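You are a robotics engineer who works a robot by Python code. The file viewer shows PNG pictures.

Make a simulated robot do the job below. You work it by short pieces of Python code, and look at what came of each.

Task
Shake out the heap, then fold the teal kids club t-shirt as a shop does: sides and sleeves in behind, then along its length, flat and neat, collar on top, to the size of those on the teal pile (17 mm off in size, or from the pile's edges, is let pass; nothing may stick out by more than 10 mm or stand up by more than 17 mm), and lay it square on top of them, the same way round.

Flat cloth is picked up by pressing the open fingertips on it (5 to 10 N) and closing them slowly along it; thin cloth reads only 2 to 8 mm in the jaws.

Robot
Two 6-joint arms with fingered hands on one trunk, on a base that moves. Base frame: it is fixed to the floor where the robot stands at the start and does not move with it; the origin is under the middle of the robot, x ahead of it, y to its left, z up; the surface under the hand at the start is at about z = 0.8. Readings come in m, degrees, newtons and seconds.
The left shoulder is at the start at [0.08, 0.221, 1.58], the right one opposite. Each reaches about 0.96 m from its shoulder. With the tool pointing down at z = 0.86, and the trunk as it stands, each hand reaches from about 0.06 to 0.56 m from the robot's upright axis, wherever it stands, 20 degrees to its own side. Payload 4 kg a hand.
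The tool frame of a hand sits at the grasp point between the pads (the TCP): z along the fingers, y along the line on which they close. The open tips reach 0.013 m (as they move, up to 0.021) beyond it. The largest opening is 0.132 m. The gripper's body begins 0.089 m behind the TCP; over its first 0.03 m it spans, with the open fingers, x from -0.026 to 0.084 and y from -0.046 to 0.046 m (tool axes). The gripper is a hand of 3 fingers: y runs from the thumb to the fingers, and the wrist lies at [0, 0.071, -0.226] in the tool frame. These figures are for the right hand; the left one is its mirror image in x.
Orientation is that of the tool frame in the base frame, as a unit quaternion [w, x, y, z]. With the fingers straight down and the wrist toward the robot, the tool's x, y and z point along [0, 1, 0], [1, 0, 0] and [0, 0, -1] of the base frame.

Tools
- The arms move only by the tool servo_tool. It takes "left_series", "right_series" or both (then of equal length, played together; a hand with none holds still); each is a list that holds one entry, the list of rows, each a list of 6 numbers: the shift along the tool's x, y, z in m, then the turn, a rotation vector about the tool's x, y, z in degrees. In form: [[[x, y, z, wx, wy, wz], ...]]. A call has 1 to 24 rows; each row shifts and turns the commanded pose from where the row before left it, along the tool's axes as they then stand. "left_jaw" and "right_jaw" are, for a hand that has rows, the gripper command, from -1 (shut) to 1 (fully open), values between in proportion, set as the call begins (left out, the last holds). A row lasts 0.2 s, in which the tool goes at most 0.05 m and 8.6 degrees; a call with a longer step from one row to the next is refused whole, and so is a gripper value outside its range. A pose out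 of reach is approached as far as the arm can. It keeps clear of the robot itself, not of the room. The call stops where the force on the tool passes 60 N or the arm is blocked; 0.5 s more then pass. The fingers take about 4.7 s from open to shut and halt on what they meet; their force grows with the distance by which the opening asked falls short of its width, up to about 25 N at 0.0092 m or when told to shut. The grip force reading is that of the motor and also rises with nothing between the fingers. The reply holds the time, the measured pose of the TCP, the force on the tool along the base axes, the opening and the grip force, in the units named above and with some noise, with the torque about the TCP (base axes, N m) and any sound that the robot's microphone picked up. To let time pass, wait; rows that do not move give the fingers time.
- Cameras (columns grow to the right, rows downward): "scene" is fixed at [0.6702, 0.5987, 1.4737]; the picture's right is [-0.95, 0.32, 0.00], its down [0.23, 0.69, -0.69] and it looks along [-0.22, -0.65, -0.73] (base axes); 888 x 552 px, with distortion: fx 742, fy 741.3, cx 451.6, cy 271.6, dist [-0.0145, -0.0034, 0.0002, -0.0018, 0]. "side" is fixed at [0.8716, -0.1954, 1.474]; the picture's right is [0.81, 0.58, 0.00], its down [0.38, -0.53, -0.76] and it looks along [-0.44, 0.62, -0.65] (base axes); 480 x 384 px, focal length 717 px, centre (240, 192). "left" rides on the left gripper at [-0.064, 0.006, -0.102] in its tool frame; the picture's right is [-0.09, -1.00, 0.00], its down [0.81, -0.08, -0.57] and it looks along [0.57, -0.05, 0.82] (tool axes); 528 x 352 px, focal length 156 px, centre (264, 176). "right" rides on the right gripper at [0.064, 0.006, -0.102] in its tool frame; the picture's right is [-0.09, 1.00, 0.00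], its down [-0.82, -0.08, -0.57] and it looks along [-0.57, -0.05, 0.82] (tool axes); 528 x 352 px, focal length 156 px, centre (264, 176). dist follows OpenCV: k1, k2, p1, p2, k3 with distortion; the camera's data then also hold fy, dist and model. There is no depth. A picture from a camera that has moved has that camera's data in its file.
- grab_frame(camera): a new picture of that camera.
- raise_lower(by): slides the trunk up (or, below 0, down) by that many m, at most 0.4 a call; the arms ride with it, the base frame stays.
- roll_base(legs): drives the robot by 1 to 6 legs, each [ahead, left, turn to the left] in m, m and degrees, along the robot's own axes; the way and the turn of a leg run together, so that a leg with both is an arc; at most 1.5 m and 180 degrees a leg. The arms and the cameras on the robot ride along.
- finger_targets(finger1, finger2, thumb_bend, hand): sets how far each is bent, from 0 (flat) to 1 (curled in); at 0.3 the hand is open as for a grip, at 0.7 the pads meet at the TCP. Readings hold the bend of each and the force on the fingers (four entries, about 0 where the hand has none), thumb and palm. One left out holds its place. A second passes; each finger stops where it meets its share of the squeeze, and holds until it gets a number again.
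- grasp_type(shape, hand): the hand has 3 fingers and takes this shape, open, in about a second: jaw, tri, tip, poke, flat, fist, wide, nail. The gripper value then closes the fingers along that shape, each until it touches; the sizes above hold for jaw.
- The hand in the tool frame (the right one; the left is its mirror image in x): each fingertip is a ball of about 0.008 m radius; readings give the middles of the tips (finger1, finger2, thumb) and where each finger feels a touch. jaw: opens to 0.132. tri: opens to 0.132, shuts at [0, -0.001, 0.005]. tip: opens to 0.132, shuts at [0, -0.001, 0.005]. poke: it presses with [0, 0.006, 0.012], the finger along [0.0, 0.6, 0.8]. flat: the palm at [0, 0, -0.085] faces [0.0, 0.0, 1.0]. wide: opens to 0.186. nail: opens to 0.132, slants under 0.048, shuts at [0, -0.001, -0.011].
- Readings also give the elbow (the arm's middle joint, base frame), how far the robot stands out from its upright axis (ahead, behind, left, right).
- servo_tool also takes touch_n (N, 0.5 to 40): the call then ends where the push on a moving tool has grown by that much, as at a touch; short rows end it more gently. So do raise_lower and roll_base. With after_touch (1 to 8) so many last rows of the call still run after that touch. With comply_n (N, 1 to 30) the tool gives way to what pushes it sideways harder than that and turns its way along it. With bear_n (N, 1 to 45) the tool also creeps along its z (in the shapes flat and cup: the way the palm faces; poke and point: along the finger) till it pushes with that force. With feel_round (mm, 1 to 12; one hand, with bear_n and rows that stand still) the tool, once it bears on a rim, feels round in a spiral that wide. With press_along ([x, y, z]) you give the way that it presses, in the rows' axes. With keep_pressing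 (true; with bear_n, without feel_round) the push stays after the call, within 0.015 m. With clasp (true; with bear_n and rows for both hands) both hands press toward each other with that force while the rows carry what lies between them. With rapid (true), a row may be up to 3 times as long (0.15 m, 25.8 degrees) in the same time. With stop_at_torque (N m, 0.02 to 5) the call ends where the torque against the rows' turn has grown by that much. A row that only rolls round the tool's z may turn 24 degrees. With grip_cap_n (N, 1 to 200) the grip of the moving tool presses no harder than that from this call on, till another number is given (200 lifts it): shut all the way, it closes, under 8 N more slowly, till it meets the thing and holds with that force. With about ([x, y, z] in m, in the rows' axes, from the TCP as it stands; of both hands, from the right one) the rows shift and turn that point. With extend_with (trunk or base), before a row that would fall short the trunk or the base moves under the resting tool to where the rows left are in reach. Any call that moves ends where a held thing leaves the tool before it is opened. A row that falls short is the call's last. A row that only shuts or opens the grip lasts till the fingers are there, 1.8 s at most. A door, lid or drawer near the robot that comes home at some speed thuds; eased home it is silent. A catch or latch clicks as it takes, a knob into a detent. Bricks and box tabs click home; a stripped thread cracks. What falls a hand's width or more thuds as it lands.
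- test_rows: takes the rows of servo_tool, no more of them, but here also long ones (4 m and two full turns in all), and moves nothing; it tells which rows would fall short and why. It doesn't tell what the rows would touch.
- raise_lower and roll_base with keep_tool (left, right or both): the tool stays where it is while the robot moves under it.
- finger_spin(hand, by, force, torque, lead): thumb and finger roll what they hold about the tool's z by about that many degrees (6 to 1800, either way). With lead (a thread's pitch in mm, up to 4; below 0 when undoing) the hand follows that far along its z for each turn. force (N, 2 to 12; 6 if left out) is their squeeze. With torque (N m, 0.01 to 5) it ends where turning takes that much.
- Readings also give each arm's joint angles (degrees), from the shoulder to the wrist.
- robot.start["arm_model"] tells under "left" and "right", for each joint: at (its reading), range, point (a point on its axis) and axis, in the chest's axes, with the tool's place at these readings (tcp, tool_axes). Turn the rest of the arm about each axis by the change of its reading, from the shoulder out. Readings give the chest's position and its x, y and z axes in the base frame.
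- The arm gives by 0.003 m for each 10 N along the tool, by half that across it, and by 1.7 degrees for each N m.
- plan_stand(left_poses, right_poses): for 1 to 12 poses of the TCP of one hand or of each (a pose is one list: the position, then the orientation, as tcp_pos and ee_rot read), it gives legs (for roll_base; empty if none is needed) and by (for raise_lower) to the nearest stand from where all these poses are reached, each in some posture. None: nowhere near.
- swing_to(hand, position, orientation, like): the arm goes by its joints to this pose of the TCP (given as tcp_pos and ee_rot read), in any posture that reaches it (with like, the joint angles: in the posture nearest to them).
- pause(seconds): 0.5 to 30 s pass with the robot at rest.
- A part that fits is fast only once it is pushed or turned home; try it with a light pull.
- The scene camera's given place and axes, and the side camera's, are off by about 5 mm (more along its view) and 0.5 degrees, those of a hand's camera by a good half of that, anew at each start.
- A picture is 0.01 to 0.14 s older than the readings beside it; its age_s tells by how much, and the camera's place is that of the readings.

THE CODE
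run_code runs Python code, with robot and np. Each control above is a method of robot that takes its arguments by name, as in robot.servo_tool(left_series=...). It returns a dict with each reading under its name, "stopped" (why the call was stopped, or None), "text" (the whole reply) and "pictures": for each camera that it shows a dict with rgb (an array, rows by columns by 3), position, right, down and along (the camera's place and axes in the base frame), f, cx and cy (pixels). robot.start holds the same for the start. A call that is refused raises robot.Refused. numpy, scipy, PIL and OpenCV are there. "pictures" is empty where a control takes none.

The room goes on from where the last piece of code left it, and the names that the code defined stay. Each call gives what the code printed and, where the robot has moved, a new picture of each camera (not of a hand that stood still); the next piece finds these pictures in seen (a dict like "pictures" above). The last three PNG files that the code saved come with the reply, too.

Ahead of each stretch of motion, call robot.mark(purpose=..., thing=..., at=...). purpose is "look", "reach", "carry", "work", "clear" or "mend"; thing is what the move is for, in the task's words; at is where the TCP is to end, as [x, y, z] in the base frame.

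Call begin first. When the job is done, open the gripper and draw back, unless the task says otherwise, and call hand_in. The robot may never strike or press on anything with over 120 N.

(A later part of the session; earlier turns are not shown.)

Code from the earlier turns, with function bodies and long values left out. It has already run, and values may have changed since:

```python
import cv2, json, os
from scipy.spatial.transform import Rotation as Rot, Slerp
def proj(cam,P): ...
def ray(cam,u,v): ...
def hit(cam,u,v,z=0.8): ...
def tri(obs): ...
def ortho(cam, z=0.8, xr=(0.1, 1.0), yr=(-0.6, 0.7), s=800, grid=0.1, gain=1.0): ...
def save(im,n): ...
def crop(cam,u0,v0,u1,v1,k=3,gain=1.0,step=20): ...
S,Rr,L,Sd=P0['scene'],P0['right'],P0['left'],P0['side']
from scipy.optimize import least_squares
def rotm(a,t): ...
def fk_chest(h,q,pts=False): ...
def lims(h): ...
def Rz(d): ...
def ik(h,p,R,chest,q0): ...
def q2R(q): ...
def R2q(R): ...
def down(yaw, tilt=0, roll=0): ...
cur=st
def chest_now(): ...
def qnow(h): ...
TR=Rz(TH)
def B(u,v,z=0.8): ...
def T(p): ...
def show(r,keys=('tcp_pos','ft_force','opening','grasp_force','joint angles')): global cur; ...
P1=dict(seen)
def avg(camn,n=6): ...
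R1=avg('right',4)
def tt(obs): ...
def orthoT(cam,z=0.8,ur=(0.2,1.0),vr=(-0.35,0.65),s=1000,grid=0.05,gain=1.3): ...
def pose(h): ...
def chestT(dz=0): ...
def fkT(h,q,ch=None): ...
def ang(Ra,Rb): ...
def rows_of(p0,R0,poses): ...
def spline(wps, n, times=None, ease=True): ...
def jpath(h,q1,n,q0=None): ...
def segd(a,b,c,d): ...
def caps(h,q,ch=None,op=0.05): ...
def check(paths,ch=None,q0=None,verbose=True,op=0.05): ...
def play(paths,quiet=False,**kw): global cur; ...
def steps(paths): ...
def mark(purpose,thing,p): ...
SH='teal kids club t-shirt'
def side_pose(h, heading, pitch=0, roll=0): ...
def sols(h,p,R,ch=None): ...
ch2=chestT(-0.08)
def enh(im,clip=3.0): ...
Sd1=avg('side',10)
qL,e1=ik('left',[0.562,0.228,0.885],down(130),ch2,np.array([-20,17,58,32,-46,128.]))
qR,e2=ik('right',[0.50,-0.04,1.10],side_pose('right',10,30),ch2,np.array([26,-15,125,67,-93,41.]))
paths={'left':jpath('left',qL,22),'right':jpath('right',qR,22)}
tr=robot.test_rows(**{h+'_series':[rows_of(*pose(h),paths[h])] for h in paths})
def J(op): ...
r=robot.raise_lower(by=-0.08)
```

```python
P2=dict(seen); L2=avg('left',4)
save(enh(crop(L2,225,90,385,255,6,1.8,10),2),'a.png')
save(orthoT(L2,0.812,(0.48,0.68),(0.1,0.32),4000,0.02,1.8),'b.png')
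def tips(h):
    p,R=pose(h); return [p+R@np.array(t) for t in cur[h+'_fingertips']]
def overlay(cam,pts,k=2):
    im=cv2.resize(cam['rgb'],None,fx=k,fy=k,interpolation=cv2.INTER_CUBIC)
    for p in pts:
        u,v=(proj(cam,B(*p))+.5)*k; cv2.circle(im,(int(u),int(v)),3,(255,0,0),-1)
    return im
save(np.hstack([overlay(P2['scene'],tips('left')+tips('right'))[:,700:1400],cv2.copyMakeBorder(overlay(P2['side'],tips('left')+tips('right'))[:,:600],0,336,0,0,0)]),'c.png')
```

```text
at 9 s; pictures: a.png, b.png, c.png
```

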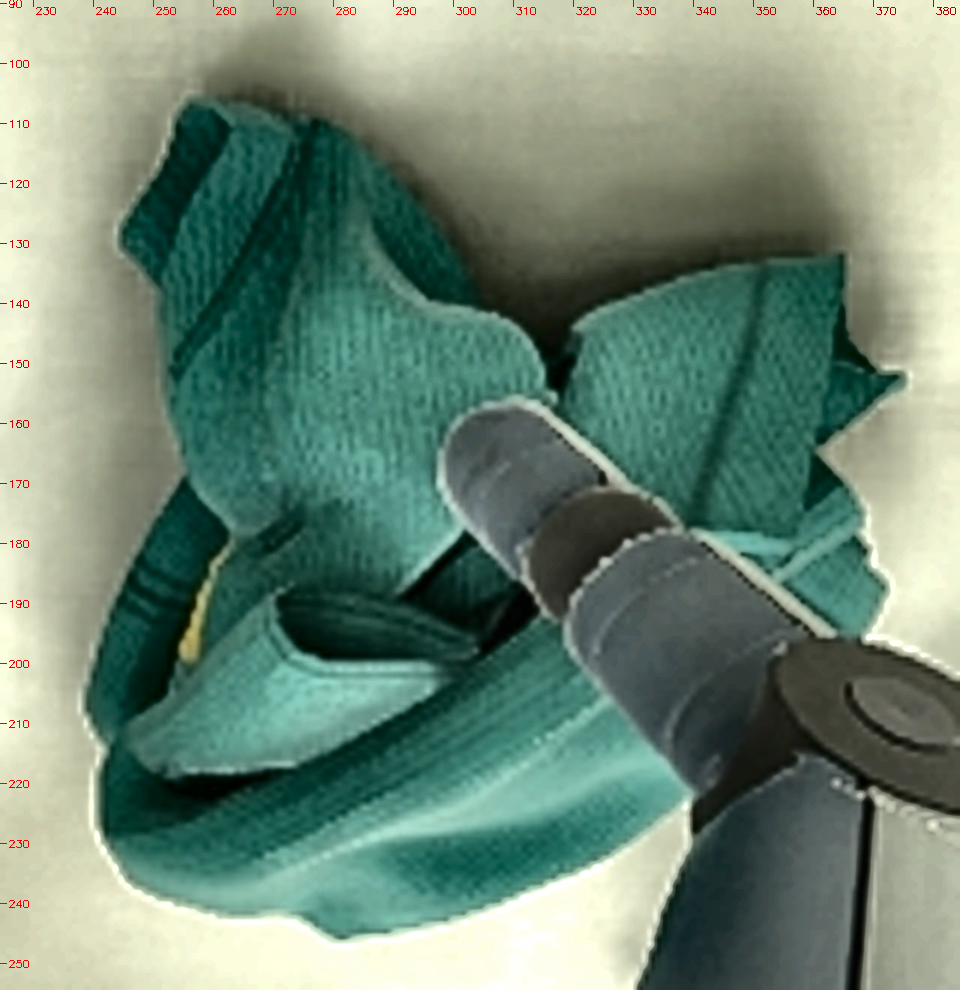

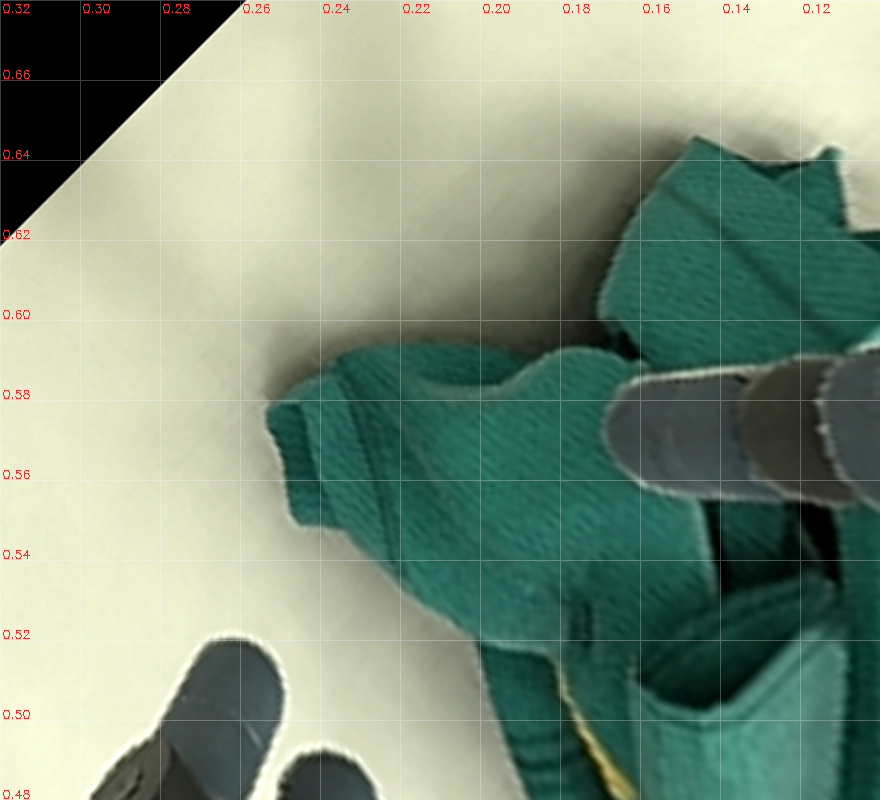

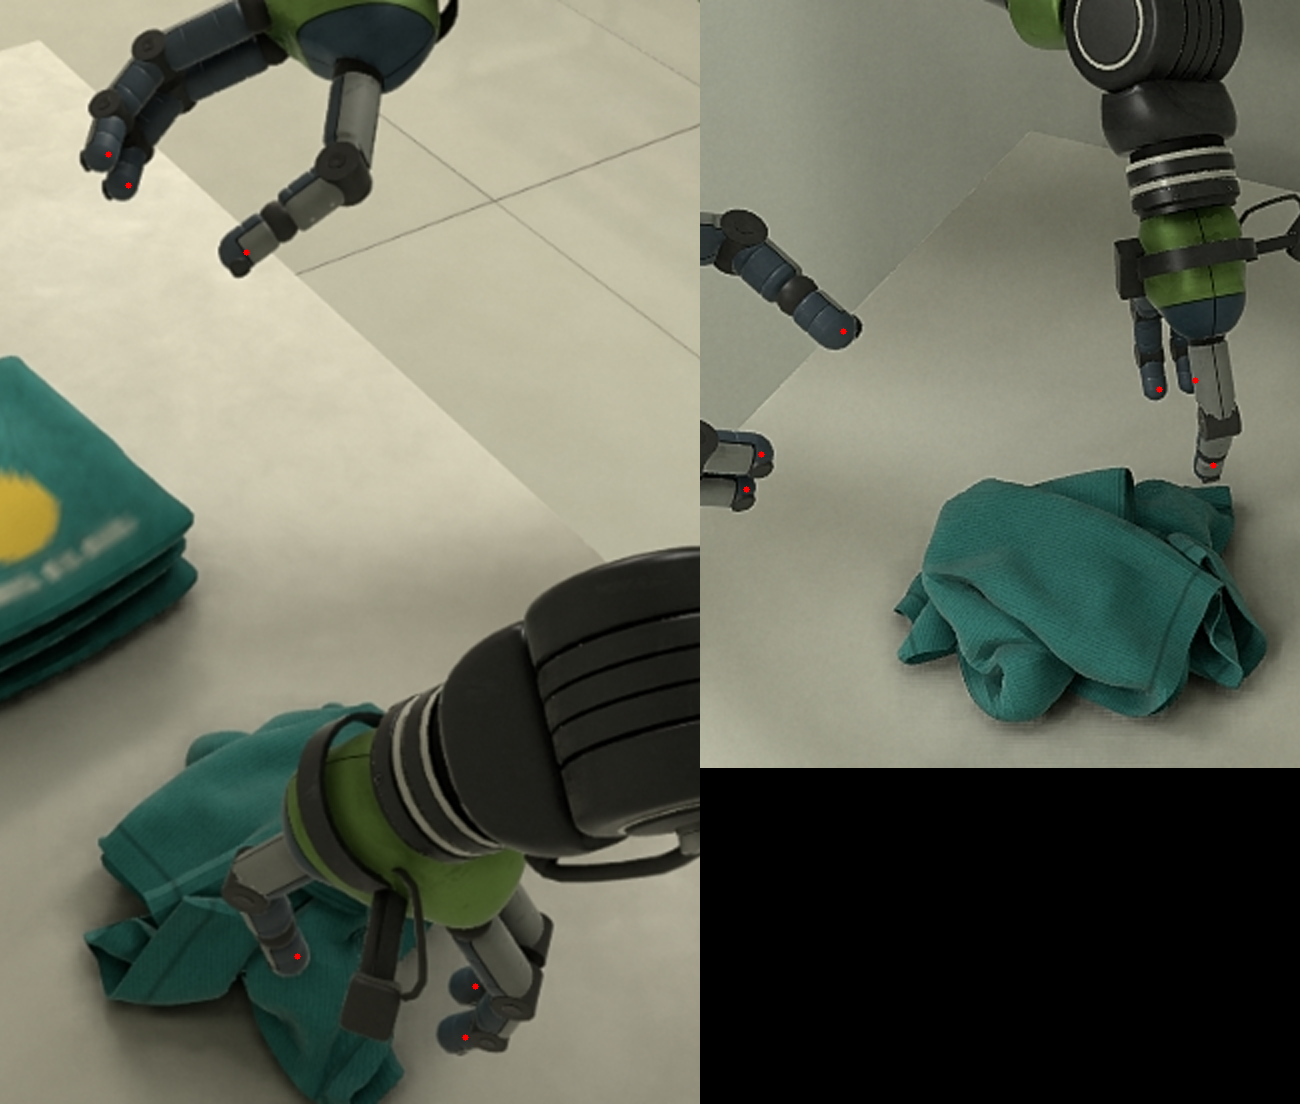

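```python
mark('reach','heap ('+SH+')',[0.577,0.216,0.813])
ps=spline([pose('left'),(np.array([0.577,0.216,0.85]),down(142)),(np.array([0.577,0.216,0.828]),down(142))],5)
steps({'left':ps}); check({'left':ps})
r=play({'left':ps})
ps=spline([pose('left'),(np.array([0.577,0.216,0.800]),down(142))],8,ease=False)
r=play({'left':ps},touch_n=4); print(r['text'])
```

```text
left 5 max step 0.0162 4.26
left maxerr 0.0000 at 3 qmin [-22.  14.  62.  15. -55. 145.] qmax [-21.  18.  76.  21. -41. 156.] maxdq 4.9 end [-22.  18.  62.  16. -41. 155.]
arm gap [0.204 1.    2.    6.   ]
t 10.9 stopped None
  left uvz [0.5764 0.2163 0.8273] {'ft_force': [1.2, 0.6, 0.0], 'opening': 0.0597, 'grasp_force': 0.1, 'joint angles': [-22.4, 16.9, 0.0, 62.8, 15.2, -41.9, 156.3]}
  right uvz [ 0.4982 -0.0434  1.0999] {'ft_force': [2.3, 0.7, -0.7], 'opening': 0.0694, 'grasp_force': 0.1, 'joint angles': [31.9, -14.9, 0.0, 125.4, 67.8, -93.8, 40.8]}
  err left [-0.0006  0.0003 -0.0007] 0.3
t 12.7 stopped stopped in row 7 (left hand): the force on the tool changed by as much as was asked; the commanded pose now lies on the row's line, as far along as the tool got
  left uvz [0.5775 0.2164 0.8138] {'ft_force': [1.2, 0.2, 0.6], 'opening': 0.0605, 'grasp_force': 0.0, 'joint angles': [-22.4, 17.8, 0.0, 59.2, 16.1, -39.2, 155.1]}
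  right uvz [ 0.4989 -0.0434  1.0995] {'ft_force': [2.4, 0.8, -0.5], 'opening': 0.0694, 'grasp_force': 0.1, 'joint angles': [31.9, -14.8, 0.0, 125.3, 67.8, -93.8, 40.8]}
  err left [0.0005 0.0004 0.0138] 0.3
time: 12.7
left_tcp_pos: [0.5187, 0.3335, 0.8138]
left_ee_rot: [0.0, -0.533, 0.846, 0.001]
left_ft_force: [1.2, 0.2, 0.6]
left_moment: [-0.06, 0.13, 0.02]
left_opening: 0.0605
left_grasp_force: 0.0
left_shape: jaw
left_bend: [0.52, 0.52, 0.52]
left_finger forces: [0.0, 0.1, 0.0, 0.0, 0.4, 0.0]
left_fingertips: [[-0.0121, 0.0384, 0.0048], [0.0123, 0.0375, 0.0054], [0.0003, -0.0389, 0.0045]]
left_touch: [-, -, [-0.0012, -0.0429, 0.0145]]
left_joint angles: [-22.4, 17.8, 0.0, 59.2, 16.1, -39.2, 155.1]
left_elbow: [0.133, 0.419, 1.155]
right_tcp_pos: [0.4968, 0.063, 1.0995]
right_ee_rot: [-0.099, 0.849, 0.167, 0.492]
right_ft_force: [2.4, 0.8, -0.5]
right_moment: [-0.06, 0.1, 0.07]
right_opening: 0.0694
right_grasp_force: 0.1
right_shape: jaw
right_bend: [0.49, 0.49, 0.49]
right_finger forces: [0.0, 0.0, 0.0, 0.0, 0.1, 0.1]
right_fingertips: [[0.0115, 0.0426, 0.0047], [-0.0116, 0.0426, 0.0061], [-0.0005, -0.0438, 0.0047]]
right_joint angles: [31.9, -14.8, 0.0, 125.3, 67.8, -93.8, 40.8]
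right_elbow: [0.025, 0.033, 1.128]
left joints allow a turn about the tool's z of: [80.0, -10.0]
trunk travel left (down, up): [-0.753, 0.087]
robot x, y, heading: [-0.046, 0.2101, 12.6]
stands out: [0.64, 0.29, 0.31, 0.43]
chest position: [-0.0418, 0.211, 1.5002]
chest axes: [[0.9758, 0.2188, -0.0023], [-0.2188, 0.9758, 0.0006], [0.0024, -0.0001, 1.0]]
stopped in row 7 (left hand): the force on the tool changed by as much as was asked; the commanded pose now lies on the row's line, as far along as the tool got
at 13 s; pictures: scene, left, side
```

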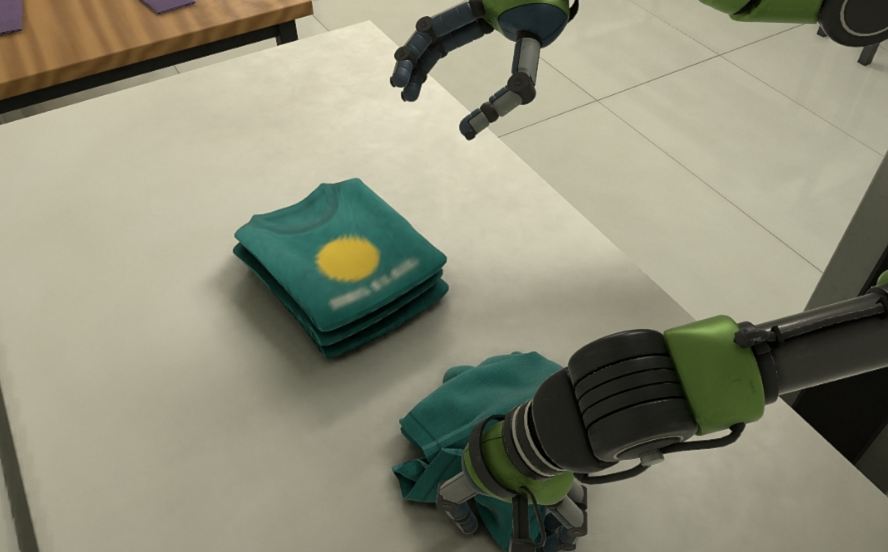

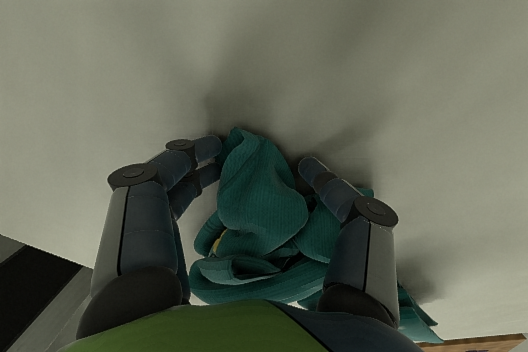

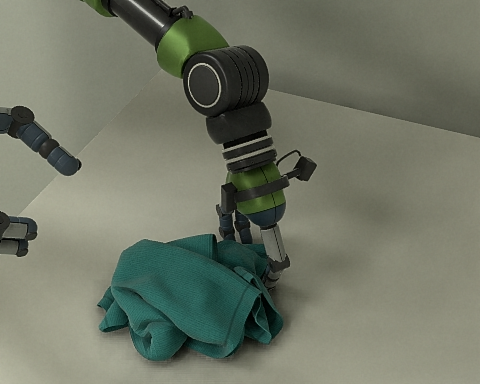

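```python
Z=[0.,0,0,0,0,0]
def pinch(hs,n=13,bear=5,**kw):
    r=robot.servo_tool(**{h+'_series':[[Z]*n] for h in hs},**{h+'_jaw':-1 for h in hs},bear_n=bear,**kw)
    show(r)
    for h in hs: print(h,r[h+'_finger forces'],r[h+'_fingertips'],r.get(h+'_touch'))
    return r
r=pinch(['left'],bear=4)
```

```text
t 18.3 stopped None
  left uvz [0.577  0.2164 0.815 ] {'ft_force': [2.1, 0.1, 3.6], 'opening': 0.0, 'grasp_force': 24.7, 'joint angles': [-22.3, 17.7, 0.0, 59.4, 16.1, -39.2, 155.1]}
  right uvz [ 0.498  -0.0435  1.0999] {'ft_force': [1.8, 0.7, -0.3], 'opening': 0.0694, 'grasp_force': 0.0, 'joint angles': [31.9, -14.9, 0.0, 125.3, 67.8, -93.8, 40.8]}
left [0.0, 0.6, 0.0, 0.0, 1.8, 0.1] [[-0.012, 0.0068, 0.0071], [0.0122, 0.0074, 0.0062], [0.0002, -0.011, 0.0051]] [None, [0.0093, 0.0071, 0.0163], [-0.0014, -0.0117, 0.0162]]
at 18 s; pictures: scene, left, side
```

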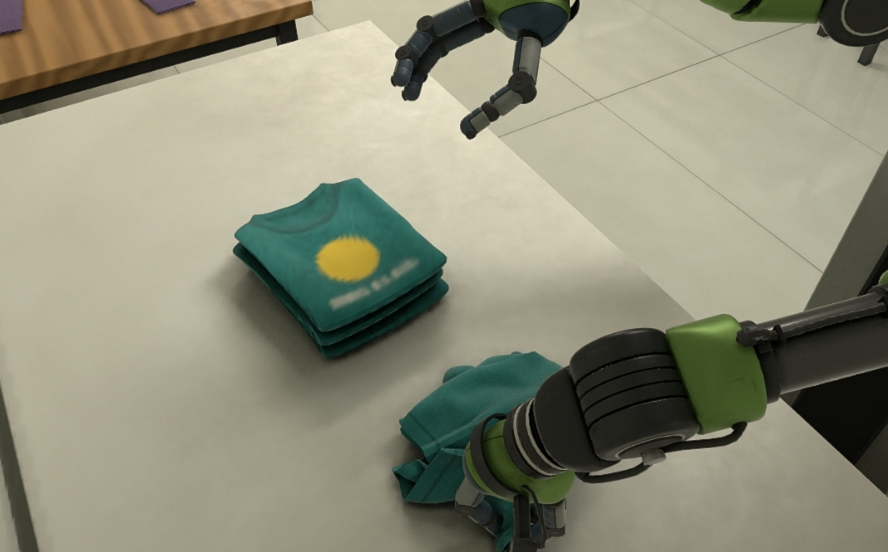

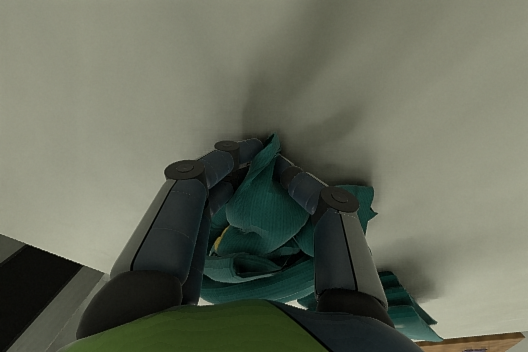

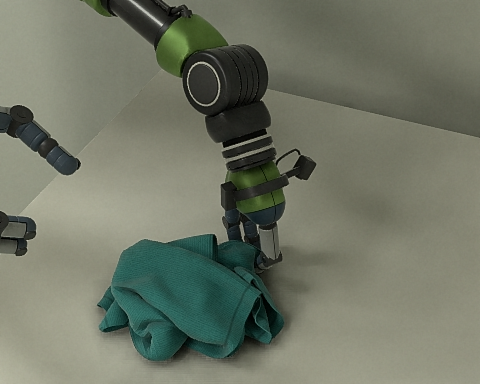

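```python
p0,R0=pose('left')
ps=spline([(p0,R0),(p0+[0,0,0.05],R0),(np.array([0.565,0.2,1.05]),down(138,-8)),(np.array([0.56,0.19,1.35]),down(130,-30))],20,times=[0,1.3,4.5,9])
steps({'left':ps}); Q=check({'left':ps},op=0.0)
```

```text
left 20 max step 0.0379 3.14
left maxerr 0.0000 at 14 qmin [-23.  12.  61.  14. -92. 155.] qmax [-17.  32. 127.  31. -41. 169.] maxdq 5.9 end [-17.  32. 127.  31. -92. 169.]
arm gap [0.199 8.    3.    6.   ]
at 18 s; pictures: none, as the robot has not moved
```

```python
ps=spline([(p0,R0),(p0+[0,0,0.05],R0),(np.array([0.565,0.2,1.05]),down(130,-8)),(np.array([0.56,0.19,1.35]),down(115,-28))],20,times=[0,1.3,4.5,9])
Q=check({'left':ps},op=0.0)
mark('work','shake out the heap',ps[-1][0])
r=play({'left':ps})
def look(*names,n=1):
    return [avg(a,n) for a in names]
Rc=avg('right',2); save(cv2.resize(Rc['rgb'],None,fx=2,fy=2,interpolation=cv2.INTER_CUBIC),'a.png')
```

```text
left maxerr 0.0000 at 13 qmin [-22.  13.  61.  14. -96. 152.] qmax [-13.  36. 120.  48. -41. 161.] maxdq 5.7 end [-13.  36. 120.  48. -96. 161.]
arm gap [0.2 8.  3.  6. ]
t 23.3 stopped None
  left uvz [0.5604 0.1909 1.3475] {'ft_force': [1.1, -0.1, -1.3], 'opening': 0.0, 'grasp_force': 24.8, 'joint angles': [-13.3, 35.3, 0.0, 121.2, 47.7, -96.7, 161.6]}
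  right uvz [ 0.4981 -0.0432  1.0998] {'ft_force': [1.9, 0.9, -0.5], 'opening': 0.0694, 'grasp_force': 0.1, 'joint angles': [32.0, -14.9, 0.0, 125.4, 67.8, -93.9, 40.8]}
  err left [ 0.0004  0.0009 -0.0025] 0.4
at 24 s; pictures: scene, left, side, a.png
```

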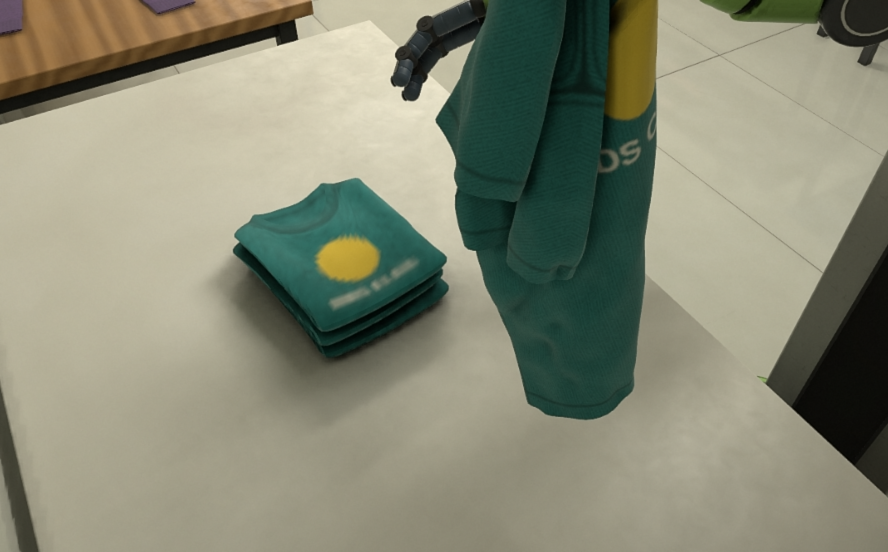

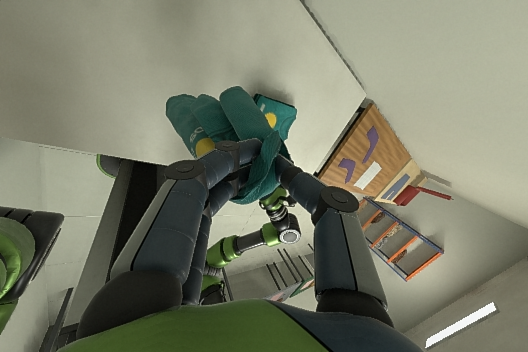

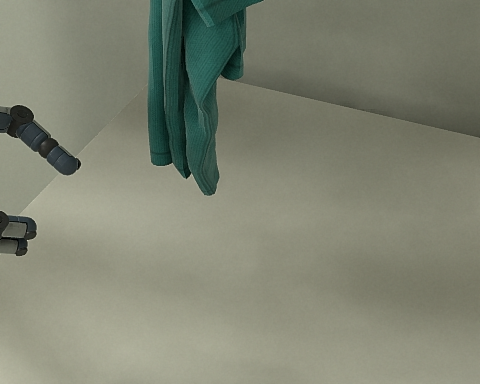

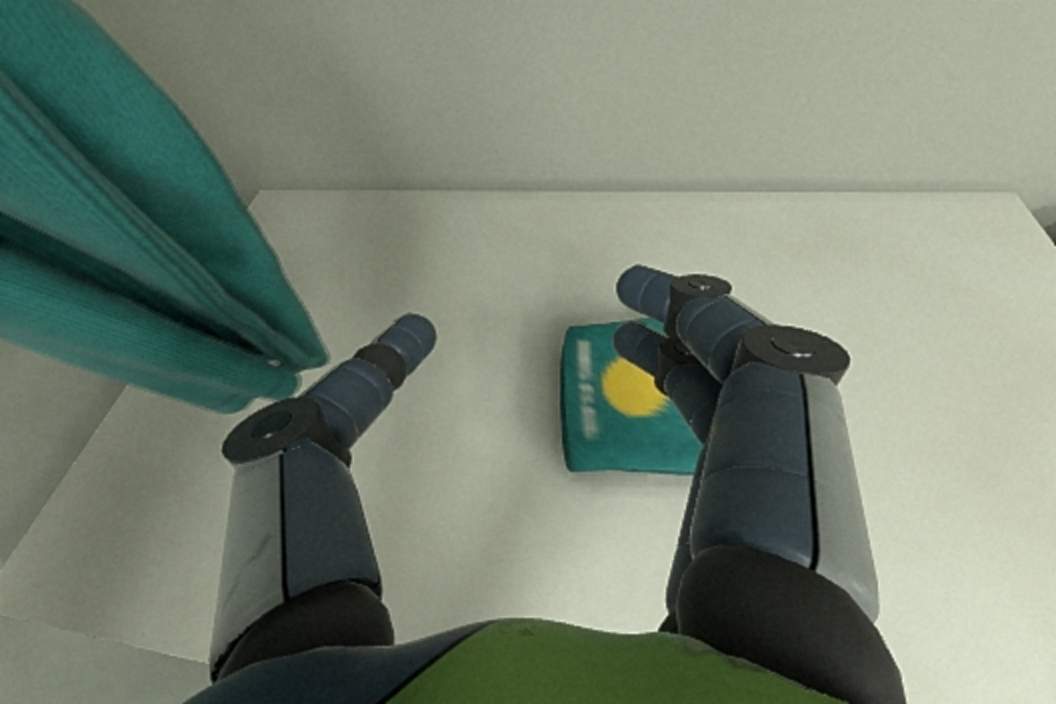

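```python
S3=avg('scene',3); D3=avg('side',4); L3=avg('left',3)
save(enh(crop(S3,420,0,680,430,3,1.6),2),'a.png'); save(enh(crop(D3,135,0,275,205,5,1.6),2),'b.png'); save(enh(crop(L3,155,75,310,215,7,1.6,10),2),'c.png')
```

```text
at 24 s; pictures: a.png, b.png, c.png
```

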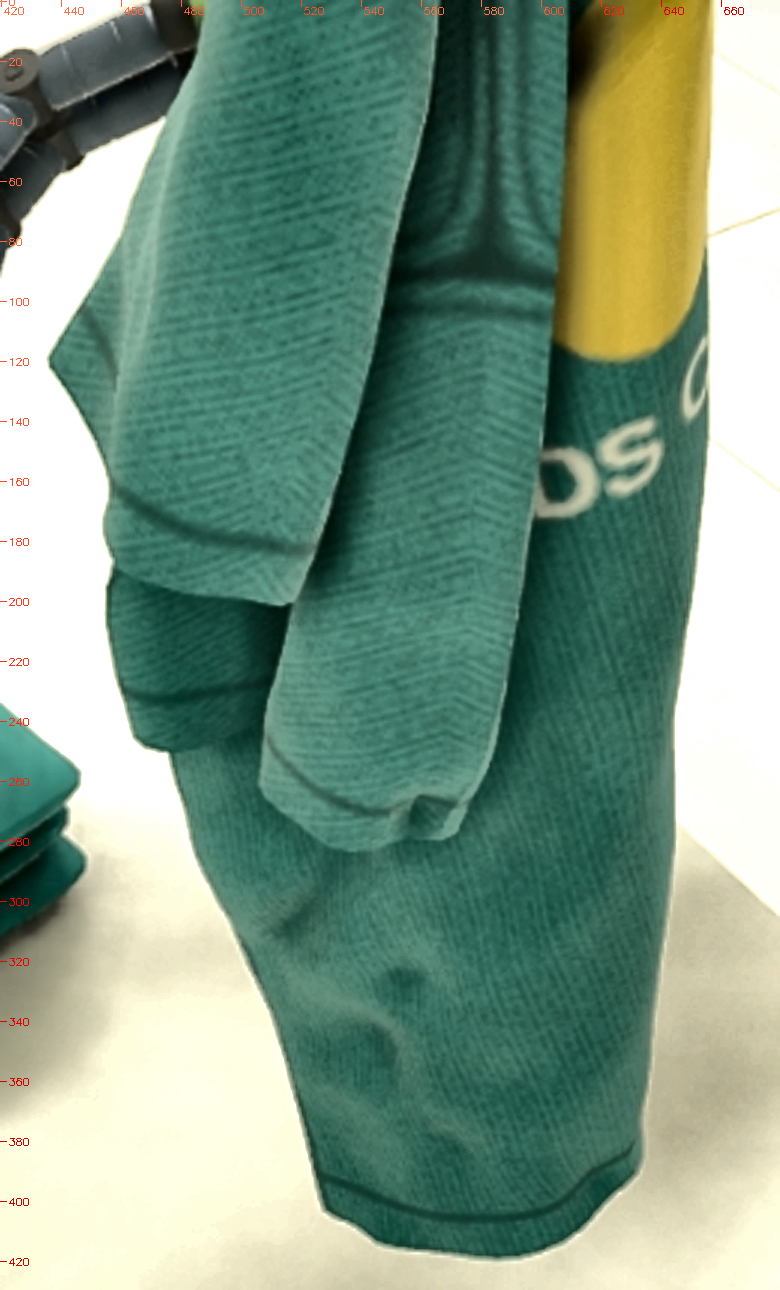

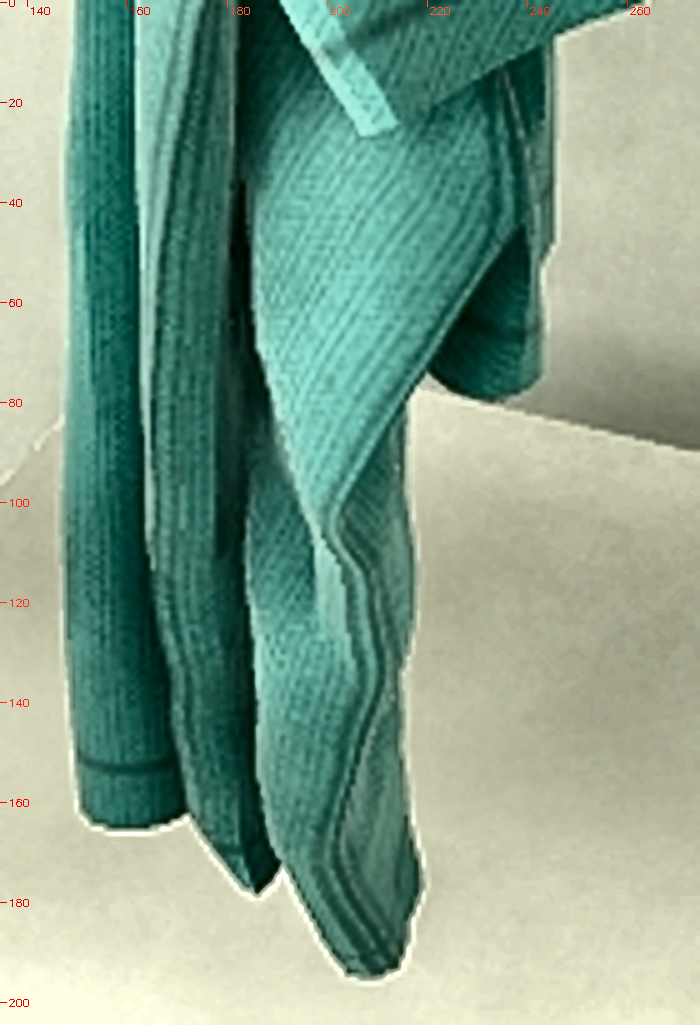

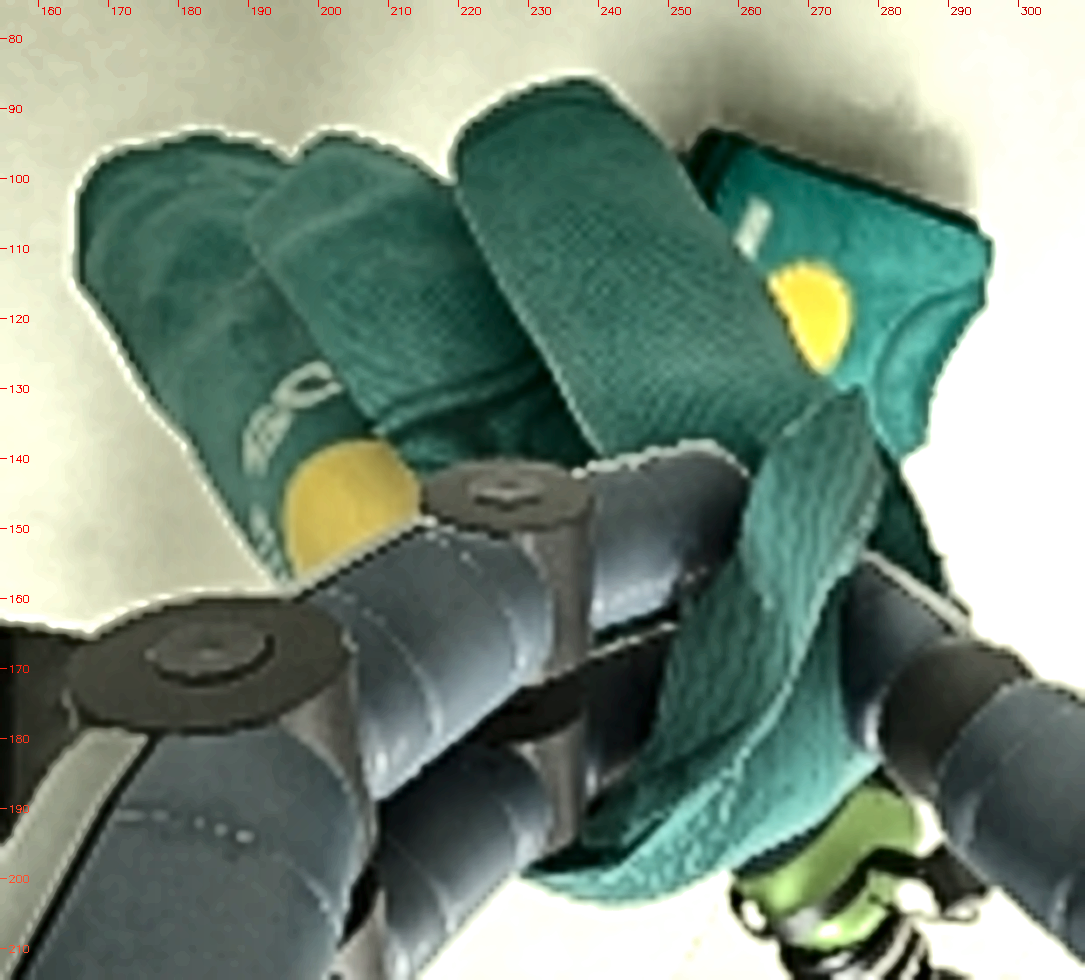

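```python
R3=avg('right',6)
save(enh(crop(R3,70,120,180,215,9,1.6,10),2),'a.png')
im=cv2.resize(R3['rgb'],None,fx=6,fy=6,interpolation=cv2.INTER_CUBIC)
for (u,v),col in (((185,178),(255,0,0)),((208,195),(0,0,255)),((158,165),(255,255,0))):
    d=ray(D3,u,v)
    for s in np.arange(0.6,0.95,0.01):
        p=D3['position']+d*s; a=(proj(R3,p)+.5)*6; cv2.circle(im,(int(a[0]),int(a[1])),2,col,-1)
save(im[600:1400,300:1200],'b.png')
```

```text
at 24 s; pictures: a.png, b.png
```

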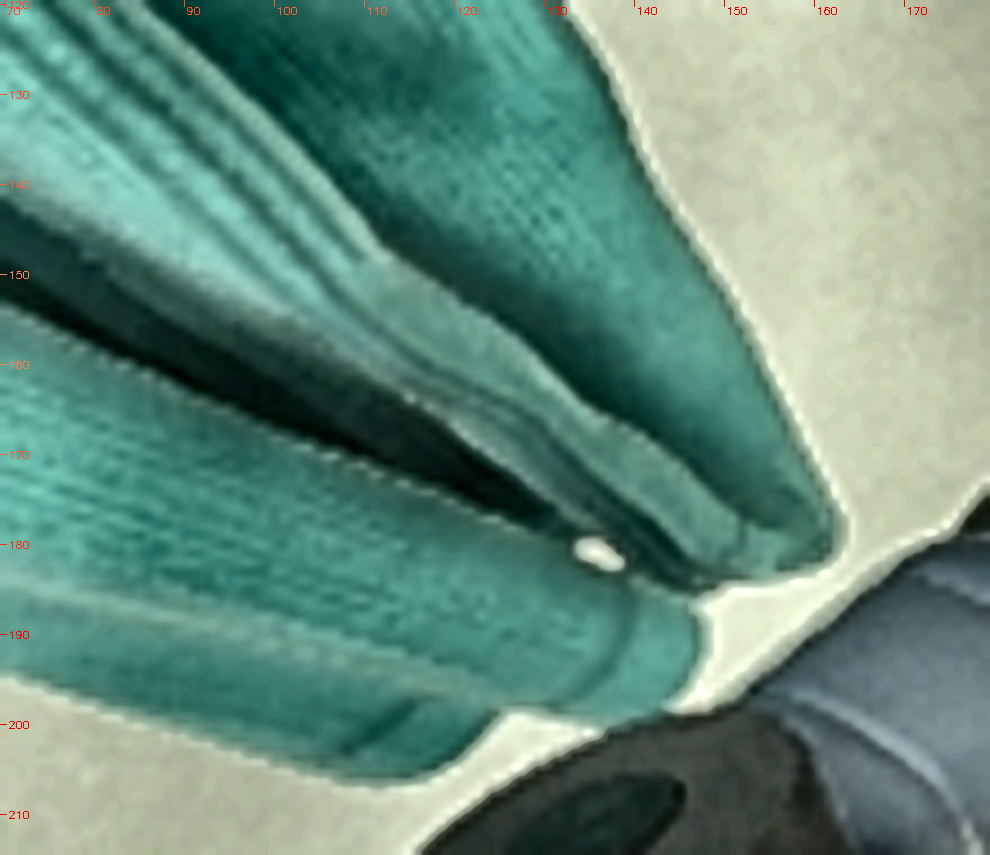

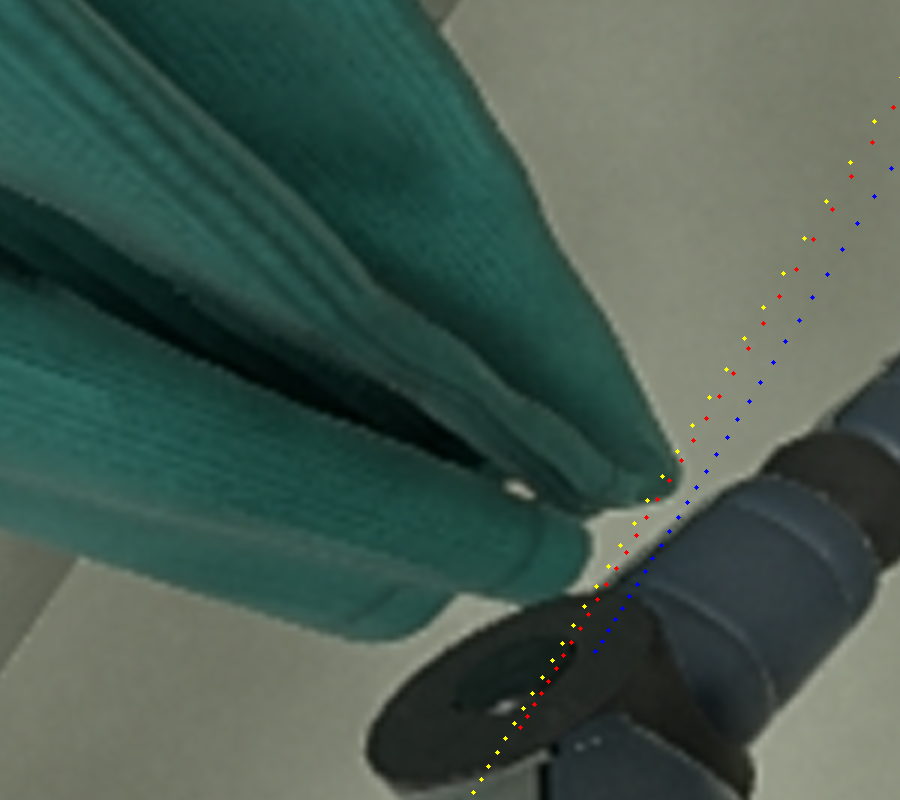

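```python
def tile(items,k=8,hw=14,cols=5,gain=1.6):
    ts=[]
    for cam,u,v,lab in items:
        M=np.array([[k,0,k*hw-k*u],[0,k,k*hw-k*v]],float)
        im=cv2.warpAffine(cam['rgb'],M,(2*k*hw,2*k*hw),flags=cv2.INTER_CUBIC)
        im=np.clip(im*gain,0,255).astype(np.uint8)
        c=k*hw; cv2.drawMarker(im,(c,c),(255,0,0),cv2.MARKER_CROSS,8,1)
        cv2.putText(im,'%s %.1f,%.1f'%(lab,u,v),(2,12),0,0.4,(255,0,0),1); ts.append(im)
    while len(ts)%cols: ts.append(np.zeros_like(ts[0]))
    return np.vstack([np.hstack(ts[i:i+cols]) for i in range(0,len(ts),cols)])
S1=P1['scene']; L1=P1['left']; R2=P2['right']; S2=P2['scene']; D2=P2['side']
items=[(S1,371,21,'S NR'),(Rr,238,278,'R0 NR'),(R1,222,302,'R1 NR'),(Sd1,165,66,'D NL'),(L1,231,156,'L1 FL'),(L,263,254,'L0 FL'),(R3,130,96,'R3 FL'),(R3,508,97,'R3 FR'),(L3,365,93,'L3 FR'),
(S1,347,258,'S sun'),(Rr,276.5,139.5,'R0 sun'),(R1,276,253,'R1 sun'),(L2,410,272,'L2 sun'),(S1,321,182,'S neckN'),(S1,253,214,'S neckF'),(Rr,279.5,203.5,'R0 neckN'),(Rr,324.5,189,'R0 neckF'),(L2,365,132,'L2 b'),(L2,375,153,'L2 a'),(L2,255,106,'L2 A')]
save(tile(items,gain=1.2),'a.png')
```

```text
at 24 s; pictures: a.png
```

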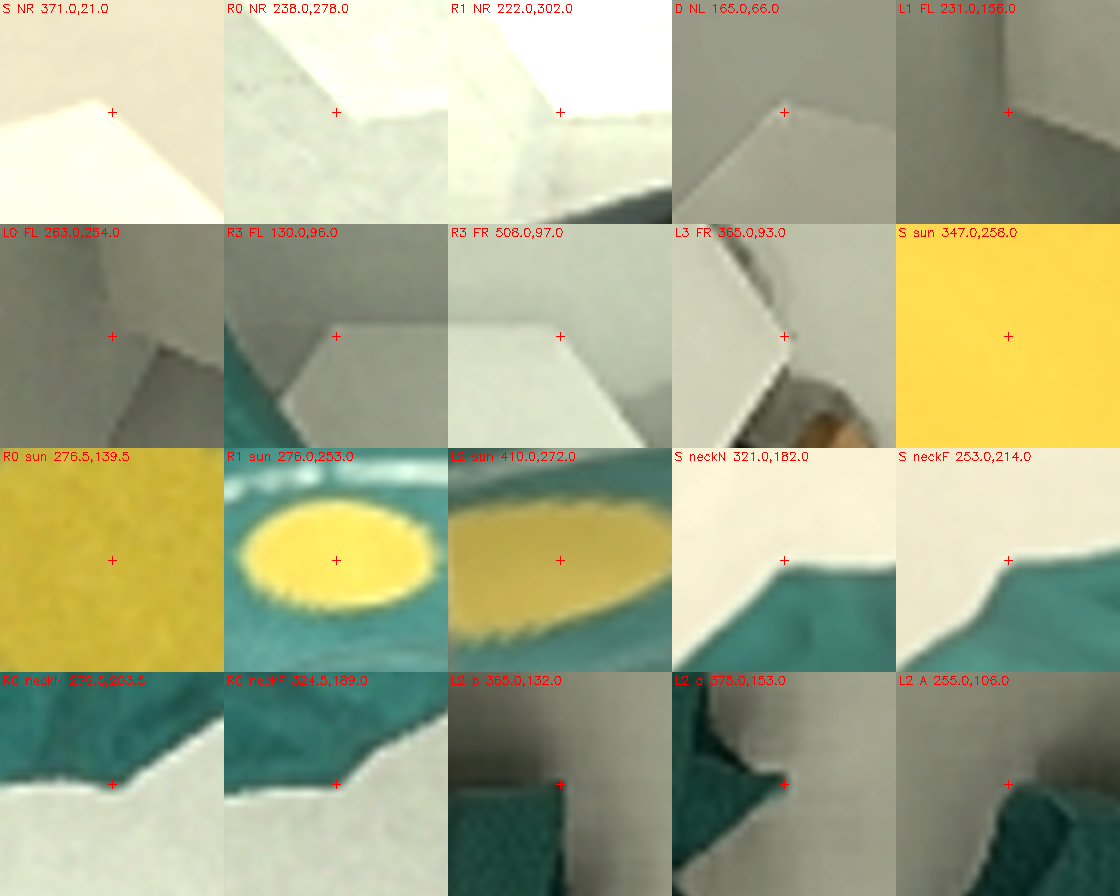

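```python
CN=['scene','side','left','right']
CAL={n:np.zeros(6) for n in CN}
def cname(c):
    return 'scene' if c['rgb'].shape[1]==888 else 'side' if c['rgb'].shape[1]==480 else c['name']
for c in (Rr,R1,R2,R3): c['name']='right'
for c in (L,L1,L2,L3): c['name']='left'
def fix(c,cal=None,name=None):
    x=(cal or CAL)[name or cname(c)]
    R=np.array([c['right'],c['down'],c['along']]).T
    U,_,V=np.linalg.svd(R); R=U@V
    d=dict(c); d['position']=np.array(c['position'])+R@x[:3]; R=R@Rot.from_rotvec(x[3:]).as_matrix()
    d['right'],d['down'],d['along']=R.T; return d
obs={'NR':[(S1,369.3,19.3),(Rr,240.5,279),(R1,221.8,302.8)],'NL':[(Sd1,165,64.8)],'FL':[(L1,230.3,155.8),(R3,130,94.5)],'FR':[(R3,507.3,95.5),(L3,366,95)],
'sun':[(S1,347,258),(Rr,276.5,139.5),(R1,276.3,252.7)],'nN':[(S1,320.7,182.6),(Rr,280.3,204.3)],'nF':[(S1,252.8,214.5),(Rr,324.8,189.2)],
'b':[(S,403,498),(R1,305,161),(L,382,157),(L2,365.3,131.7)],'a':[(S,391,467),(Sd1,268,343),(L,390,138),(L2,375.3,152),(R1,303,174)],
'd':[(S,533.5,457),(Sd1,213,233.5),(L,477,214),(R1,249,157)],'A':[(L2,255,106),(R1,268,109),(Sd1,264,243)],'c':[(S,421,447),(Sd1,261,292),(L,407,169)]}
def tipsB(p,q,t): return [np.array(p)+q2R(q)@np.array(a) for a in t]
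tR=[B(*p) for p in tips('right')]
RL=TR@down(130); tL=[B(0.5608,0.2258,0.886)+RL@np.array(a) for a in [[-0.0121,0.0384,0.0048],[0.0123,0.0375,0.0054],[0.0003,-0.0389,0.0045]]]
def o2(x,y,off): return ((x+off)/2-.5,y/2-.5)
known=[(S2,tR[0],o2(97,158,700)),(S2,tR[1],o2(121,186,700)),(S2,tR[2],o2(236,252,700)),(S2,tL[2],o2(290,958,700)),(S2,tL[1],o2(465,986,700)),(S2,tL[0],o2(453,1036,700)),
(D2,tR[2],o2(836,332,-700)),(D2,tR[0],o2(757,453,-700)),(D2,tL[1],o2(1156,388,-700)),(D2,tL[2],o2(1209,467,-700))]
names=list(obs); 
def unpack(x):
    cal={n:x[6*i:6*i+6] for i,n in enumerate(CN)}; u0,u1,v0,v1,th=x[24:29]; Rt=Rz(th)
    P={'NR':Rt@[u0,v0,.7995],'NL':Rt@[u0,v1,.7995],'FL':Rt@[u1,v1,.7995],'FR':Rt@[u1,v0,.7995]}
    for i,n in enumerate(names[4:]): P[n]=x[29+3*i:32+3*i]
    return cal,P
def res(x):
    cal,P=unpack(x); r=[]
    for n in names:
        for c,u,v in obs[n]: r+=list((proj(fix(c,cal),P[n])-[u,v])/(0.7 if cname(c) in('left','right') else 1.0))
    for c,p,uv in known: r+=list((proj(fix(c,cal),p)-uv)/1.5)
    for n in CN:
        s=1 if n in('scene','side') else .6
        r+=list(cal[n][:3]/(np.array([.004,.004,.007])*s))+list(cal[n][3:]/(np.radians(.45)*s))
    return np.array(r)
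x0=np.r_[np.zeros(24),.246,.96,-.72,.616,12.2,np.concatenate([tri(obs[n])[0] for n in names[4:]])]
s=least_squares(res,x0,loss='soft_l1'); CAL,PP_=unpack(s.x)
print('rms',np.sqrt(np.mean(res(x0)**2)),np.sqrt(np.mean(s.fun**2)),np.abs(s.fun).max()); print(s.x[24:29])
for n in CN: print(n,(CAL[n][:3]*1000).round(1),np.degrees(CAL[n][3:]).round(2))
for n in PP_: print(n,T(PP_[n]).round(4))
_avg=avg
def cam(n,k=3):
    c=_avg(n,k); c['name']=n; return fix(c)
S3,D3,R3c,L3c=fix(S3),fix(D3),fix(R3),fix(L3)
print(tt([(D3,185,178),(R3c,147,185)]),tt([(D3,208,195),(R3c,162,181),(S3,528,403)]),tt([(D3,158,165),(R3c,145,195)]))
```

```text
rms 2.2256941071241427 0.8199121438226726 3.8401302302546583
[ 0.24094719  0.96193476 -0.73902652  0.61248454 12.56484762]
scene [ 3.8  2.  -1.5] [ 0.14  0.06 -0.01]
side [ 1.4 -0.5 -0.9] [ 0.05  0.11 -0.6 ]
left [3.2 2.3 1.2] [0.2  0.1  0.12]
right [3.  2.4 3.3] [-0.04 -0.1   0.29]
NR [ 0.2456 -0.7375  0.7995]
NL [0.237  0.614  0.7995]
FL [0.958  0.6186 0.7995]
FR [ 0.9666 -0.7329  0.7995]
sun [ 0.5714 -0.133   0.8598]
nN [ 0.5393 -0.2834  0.8532]
nF [ 0.6373 -0.2686  0.854 ]
b [0.6478 0.1399 0.8097]
a [0.6442 0.1054 0.8103]
d [0.5357 0.1895 0.8663]
A [0.5775 0.2508 0.8121]
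c [0.6227 0.1313 0.8675]
(array([0.5135, 0.169 , 0.9678]), [array([ 1.2, -3.6]), array([2.8, 0.9])]) (array([0.5369, 0.1774, 0.9372]), [array([0.9, 1.2]), array([ 0.5, -0.8]), array([ 3.7, -1.4])]) (array([0.4915, 0.1472, 0.9902]), [array([ 0.1, -0.3]), array([0.3, 0.1])])
at 24 s; pictures: none, as the robot has not moved
```

```python
for yaw in (-110,-125,-140,-155,-170):
    for ro in (-35,-55,-75):
        print(yaw,ro,[s_ for s_ in sols('right',[0.535,0.175,0.955],down(yaw,0,ro))])
```

```text
-110 -35 [array([  -7.,   29.,   58., -129.,   94.,  -49.]), array([ -7.,  29.,  58.,  51., -94., 131.])]
-110 -55 []
-110 -75 []
-125 -35 [array([  -5.,   23.,   69., -129.,   86.,  -38.]), array([ -5.,  23.,  69.,  51., -86., 142.])]
-125 -55 [array([  -1.,   35.,   38., -117.,   89.,  -42.]), array([ -1.,  36.,  38.,  63., -89., 138.])]
-125 -75 []
-140 -35 [array([  -4.,   16.,   78., -131.,   78.,  -26.]), array([ -4.,  16.,  78.,  49., -78., 154.])]
-140 -55 [array([   1.,   24.,   57., -115.,   82.,  -30.]), array([  1.,  24.,  57.,  65., -82., 150.])]
-140 -75 []
-155 -35 [array([  -4.,   10.,   87., -137.,   68.,  -14.]), array([ -4.,  10.,  87.,  43., -68., 166.])]
-155 -55 [array([   2.,   15.,   71., -116.,   71.,  -20.]), array([  2.,  15.,  71.,  64., -71., 160.])]
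-155 -75 [array([  6.,  22.,  47., -97.,  76., -28.]), array([  6.,  22.,  47.,  83., -76., 152.])]
-170 -35 [array([  -5.,    4.,   94., -146.,   59.,    1.])]
-170 -55 [array([   2.,    6.,   82., -120.,   59.,   -9.]), array([  2.,   6.,  82.,  60., -59., 171.])]
-170 -75 [array([  7.,  10.,  65., -96.,  63., -21.]), array([  7.,  10.,  65.,  84., -63., 159.])]
at 24 s; pictures: none, as the robot has not moved
```

```python
Rg=down(-140,0,-45); pg=np.array([0.536,0.176,0.95]); pre=pg-0.065*Rg[:,2]
q,e=ik('right',pre,Rg,chestT(),np.array([0,20,70,55,-80,150.])); print(q,e)
ps=jpath('right',q,18); steps({'right':ps}); check({'right':ps}); print(np.array([p for p,R in ps])[::2].round(3))
```

```text
[  2.70382648  24.65041981  68.27958433  56.65719234 -85.26685551
 153.93153508] 9.336289975467923e-13
right 18 max step 0.0166 8.18
right maxerr 0.0000 at 13 qmin [  3. -13.  68.  57. -93.  46.] qmax [ 30.  25. 122.  67. -85. 154.] maxdq 7.8 end [  3.  25.  68.  57. -85. 154.]
arm gap [ 0.217 17.     6.     1.   ]
[[ 0.505 -0.042  1.086]
 [ 0.517 -0.038  1.057]
 [ 0.528 -0.028  1.028]
 [ 0.539 -0.012  1.002]
 [ 0.547  0.012  0.982]
 [ 0.552  0.041  0.973]
 [ 0.557  0.072  0.974]
 [ 0.56   0.101  0.981]
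 [ 0.564  0.128  0.991]]
at 24 s; pictures: none, as the robot has not moved
```

```python
mark('reach','hem corner of the '+SH,pre)
r=play({'right':ps},right_jaw=J(0.04))
S4,D4,R4=cam('scene'),cam('side'),cam('right',4)
save(enh(crop(R4,170,60,360,260,5,1.5,10),2),'a.png'); save(enh(crop(D4,135,80,295,230,6,1.5,10),2),'b.png')
```

```text
t 29.0 stopped None
  left uvz [0.5603 0.1902 1.3478] {'ft_force': [1.3, 0.4, -1.3], 'opening': 0.0, 'grasp_force': 25.4, 'joint angles': [-13.4, 35.3, 0.0, 121.4, 47.5, -96.8, 161.8]}
  right uvz [0.5661 0.141  0.9967] {'ft_force': [0.7, -0.4, 0.8], 'opening': 0.04, 'grasp_force': 0.0, 'joint angles': [2.8, 23.9, 0.0, 70.0, 56.7, -86.0, 154.5]}
  err right [0.0005 0.0002 0.0007] 0.2
at 29 s; pictures: scene, right, side, a.png, b.png
```

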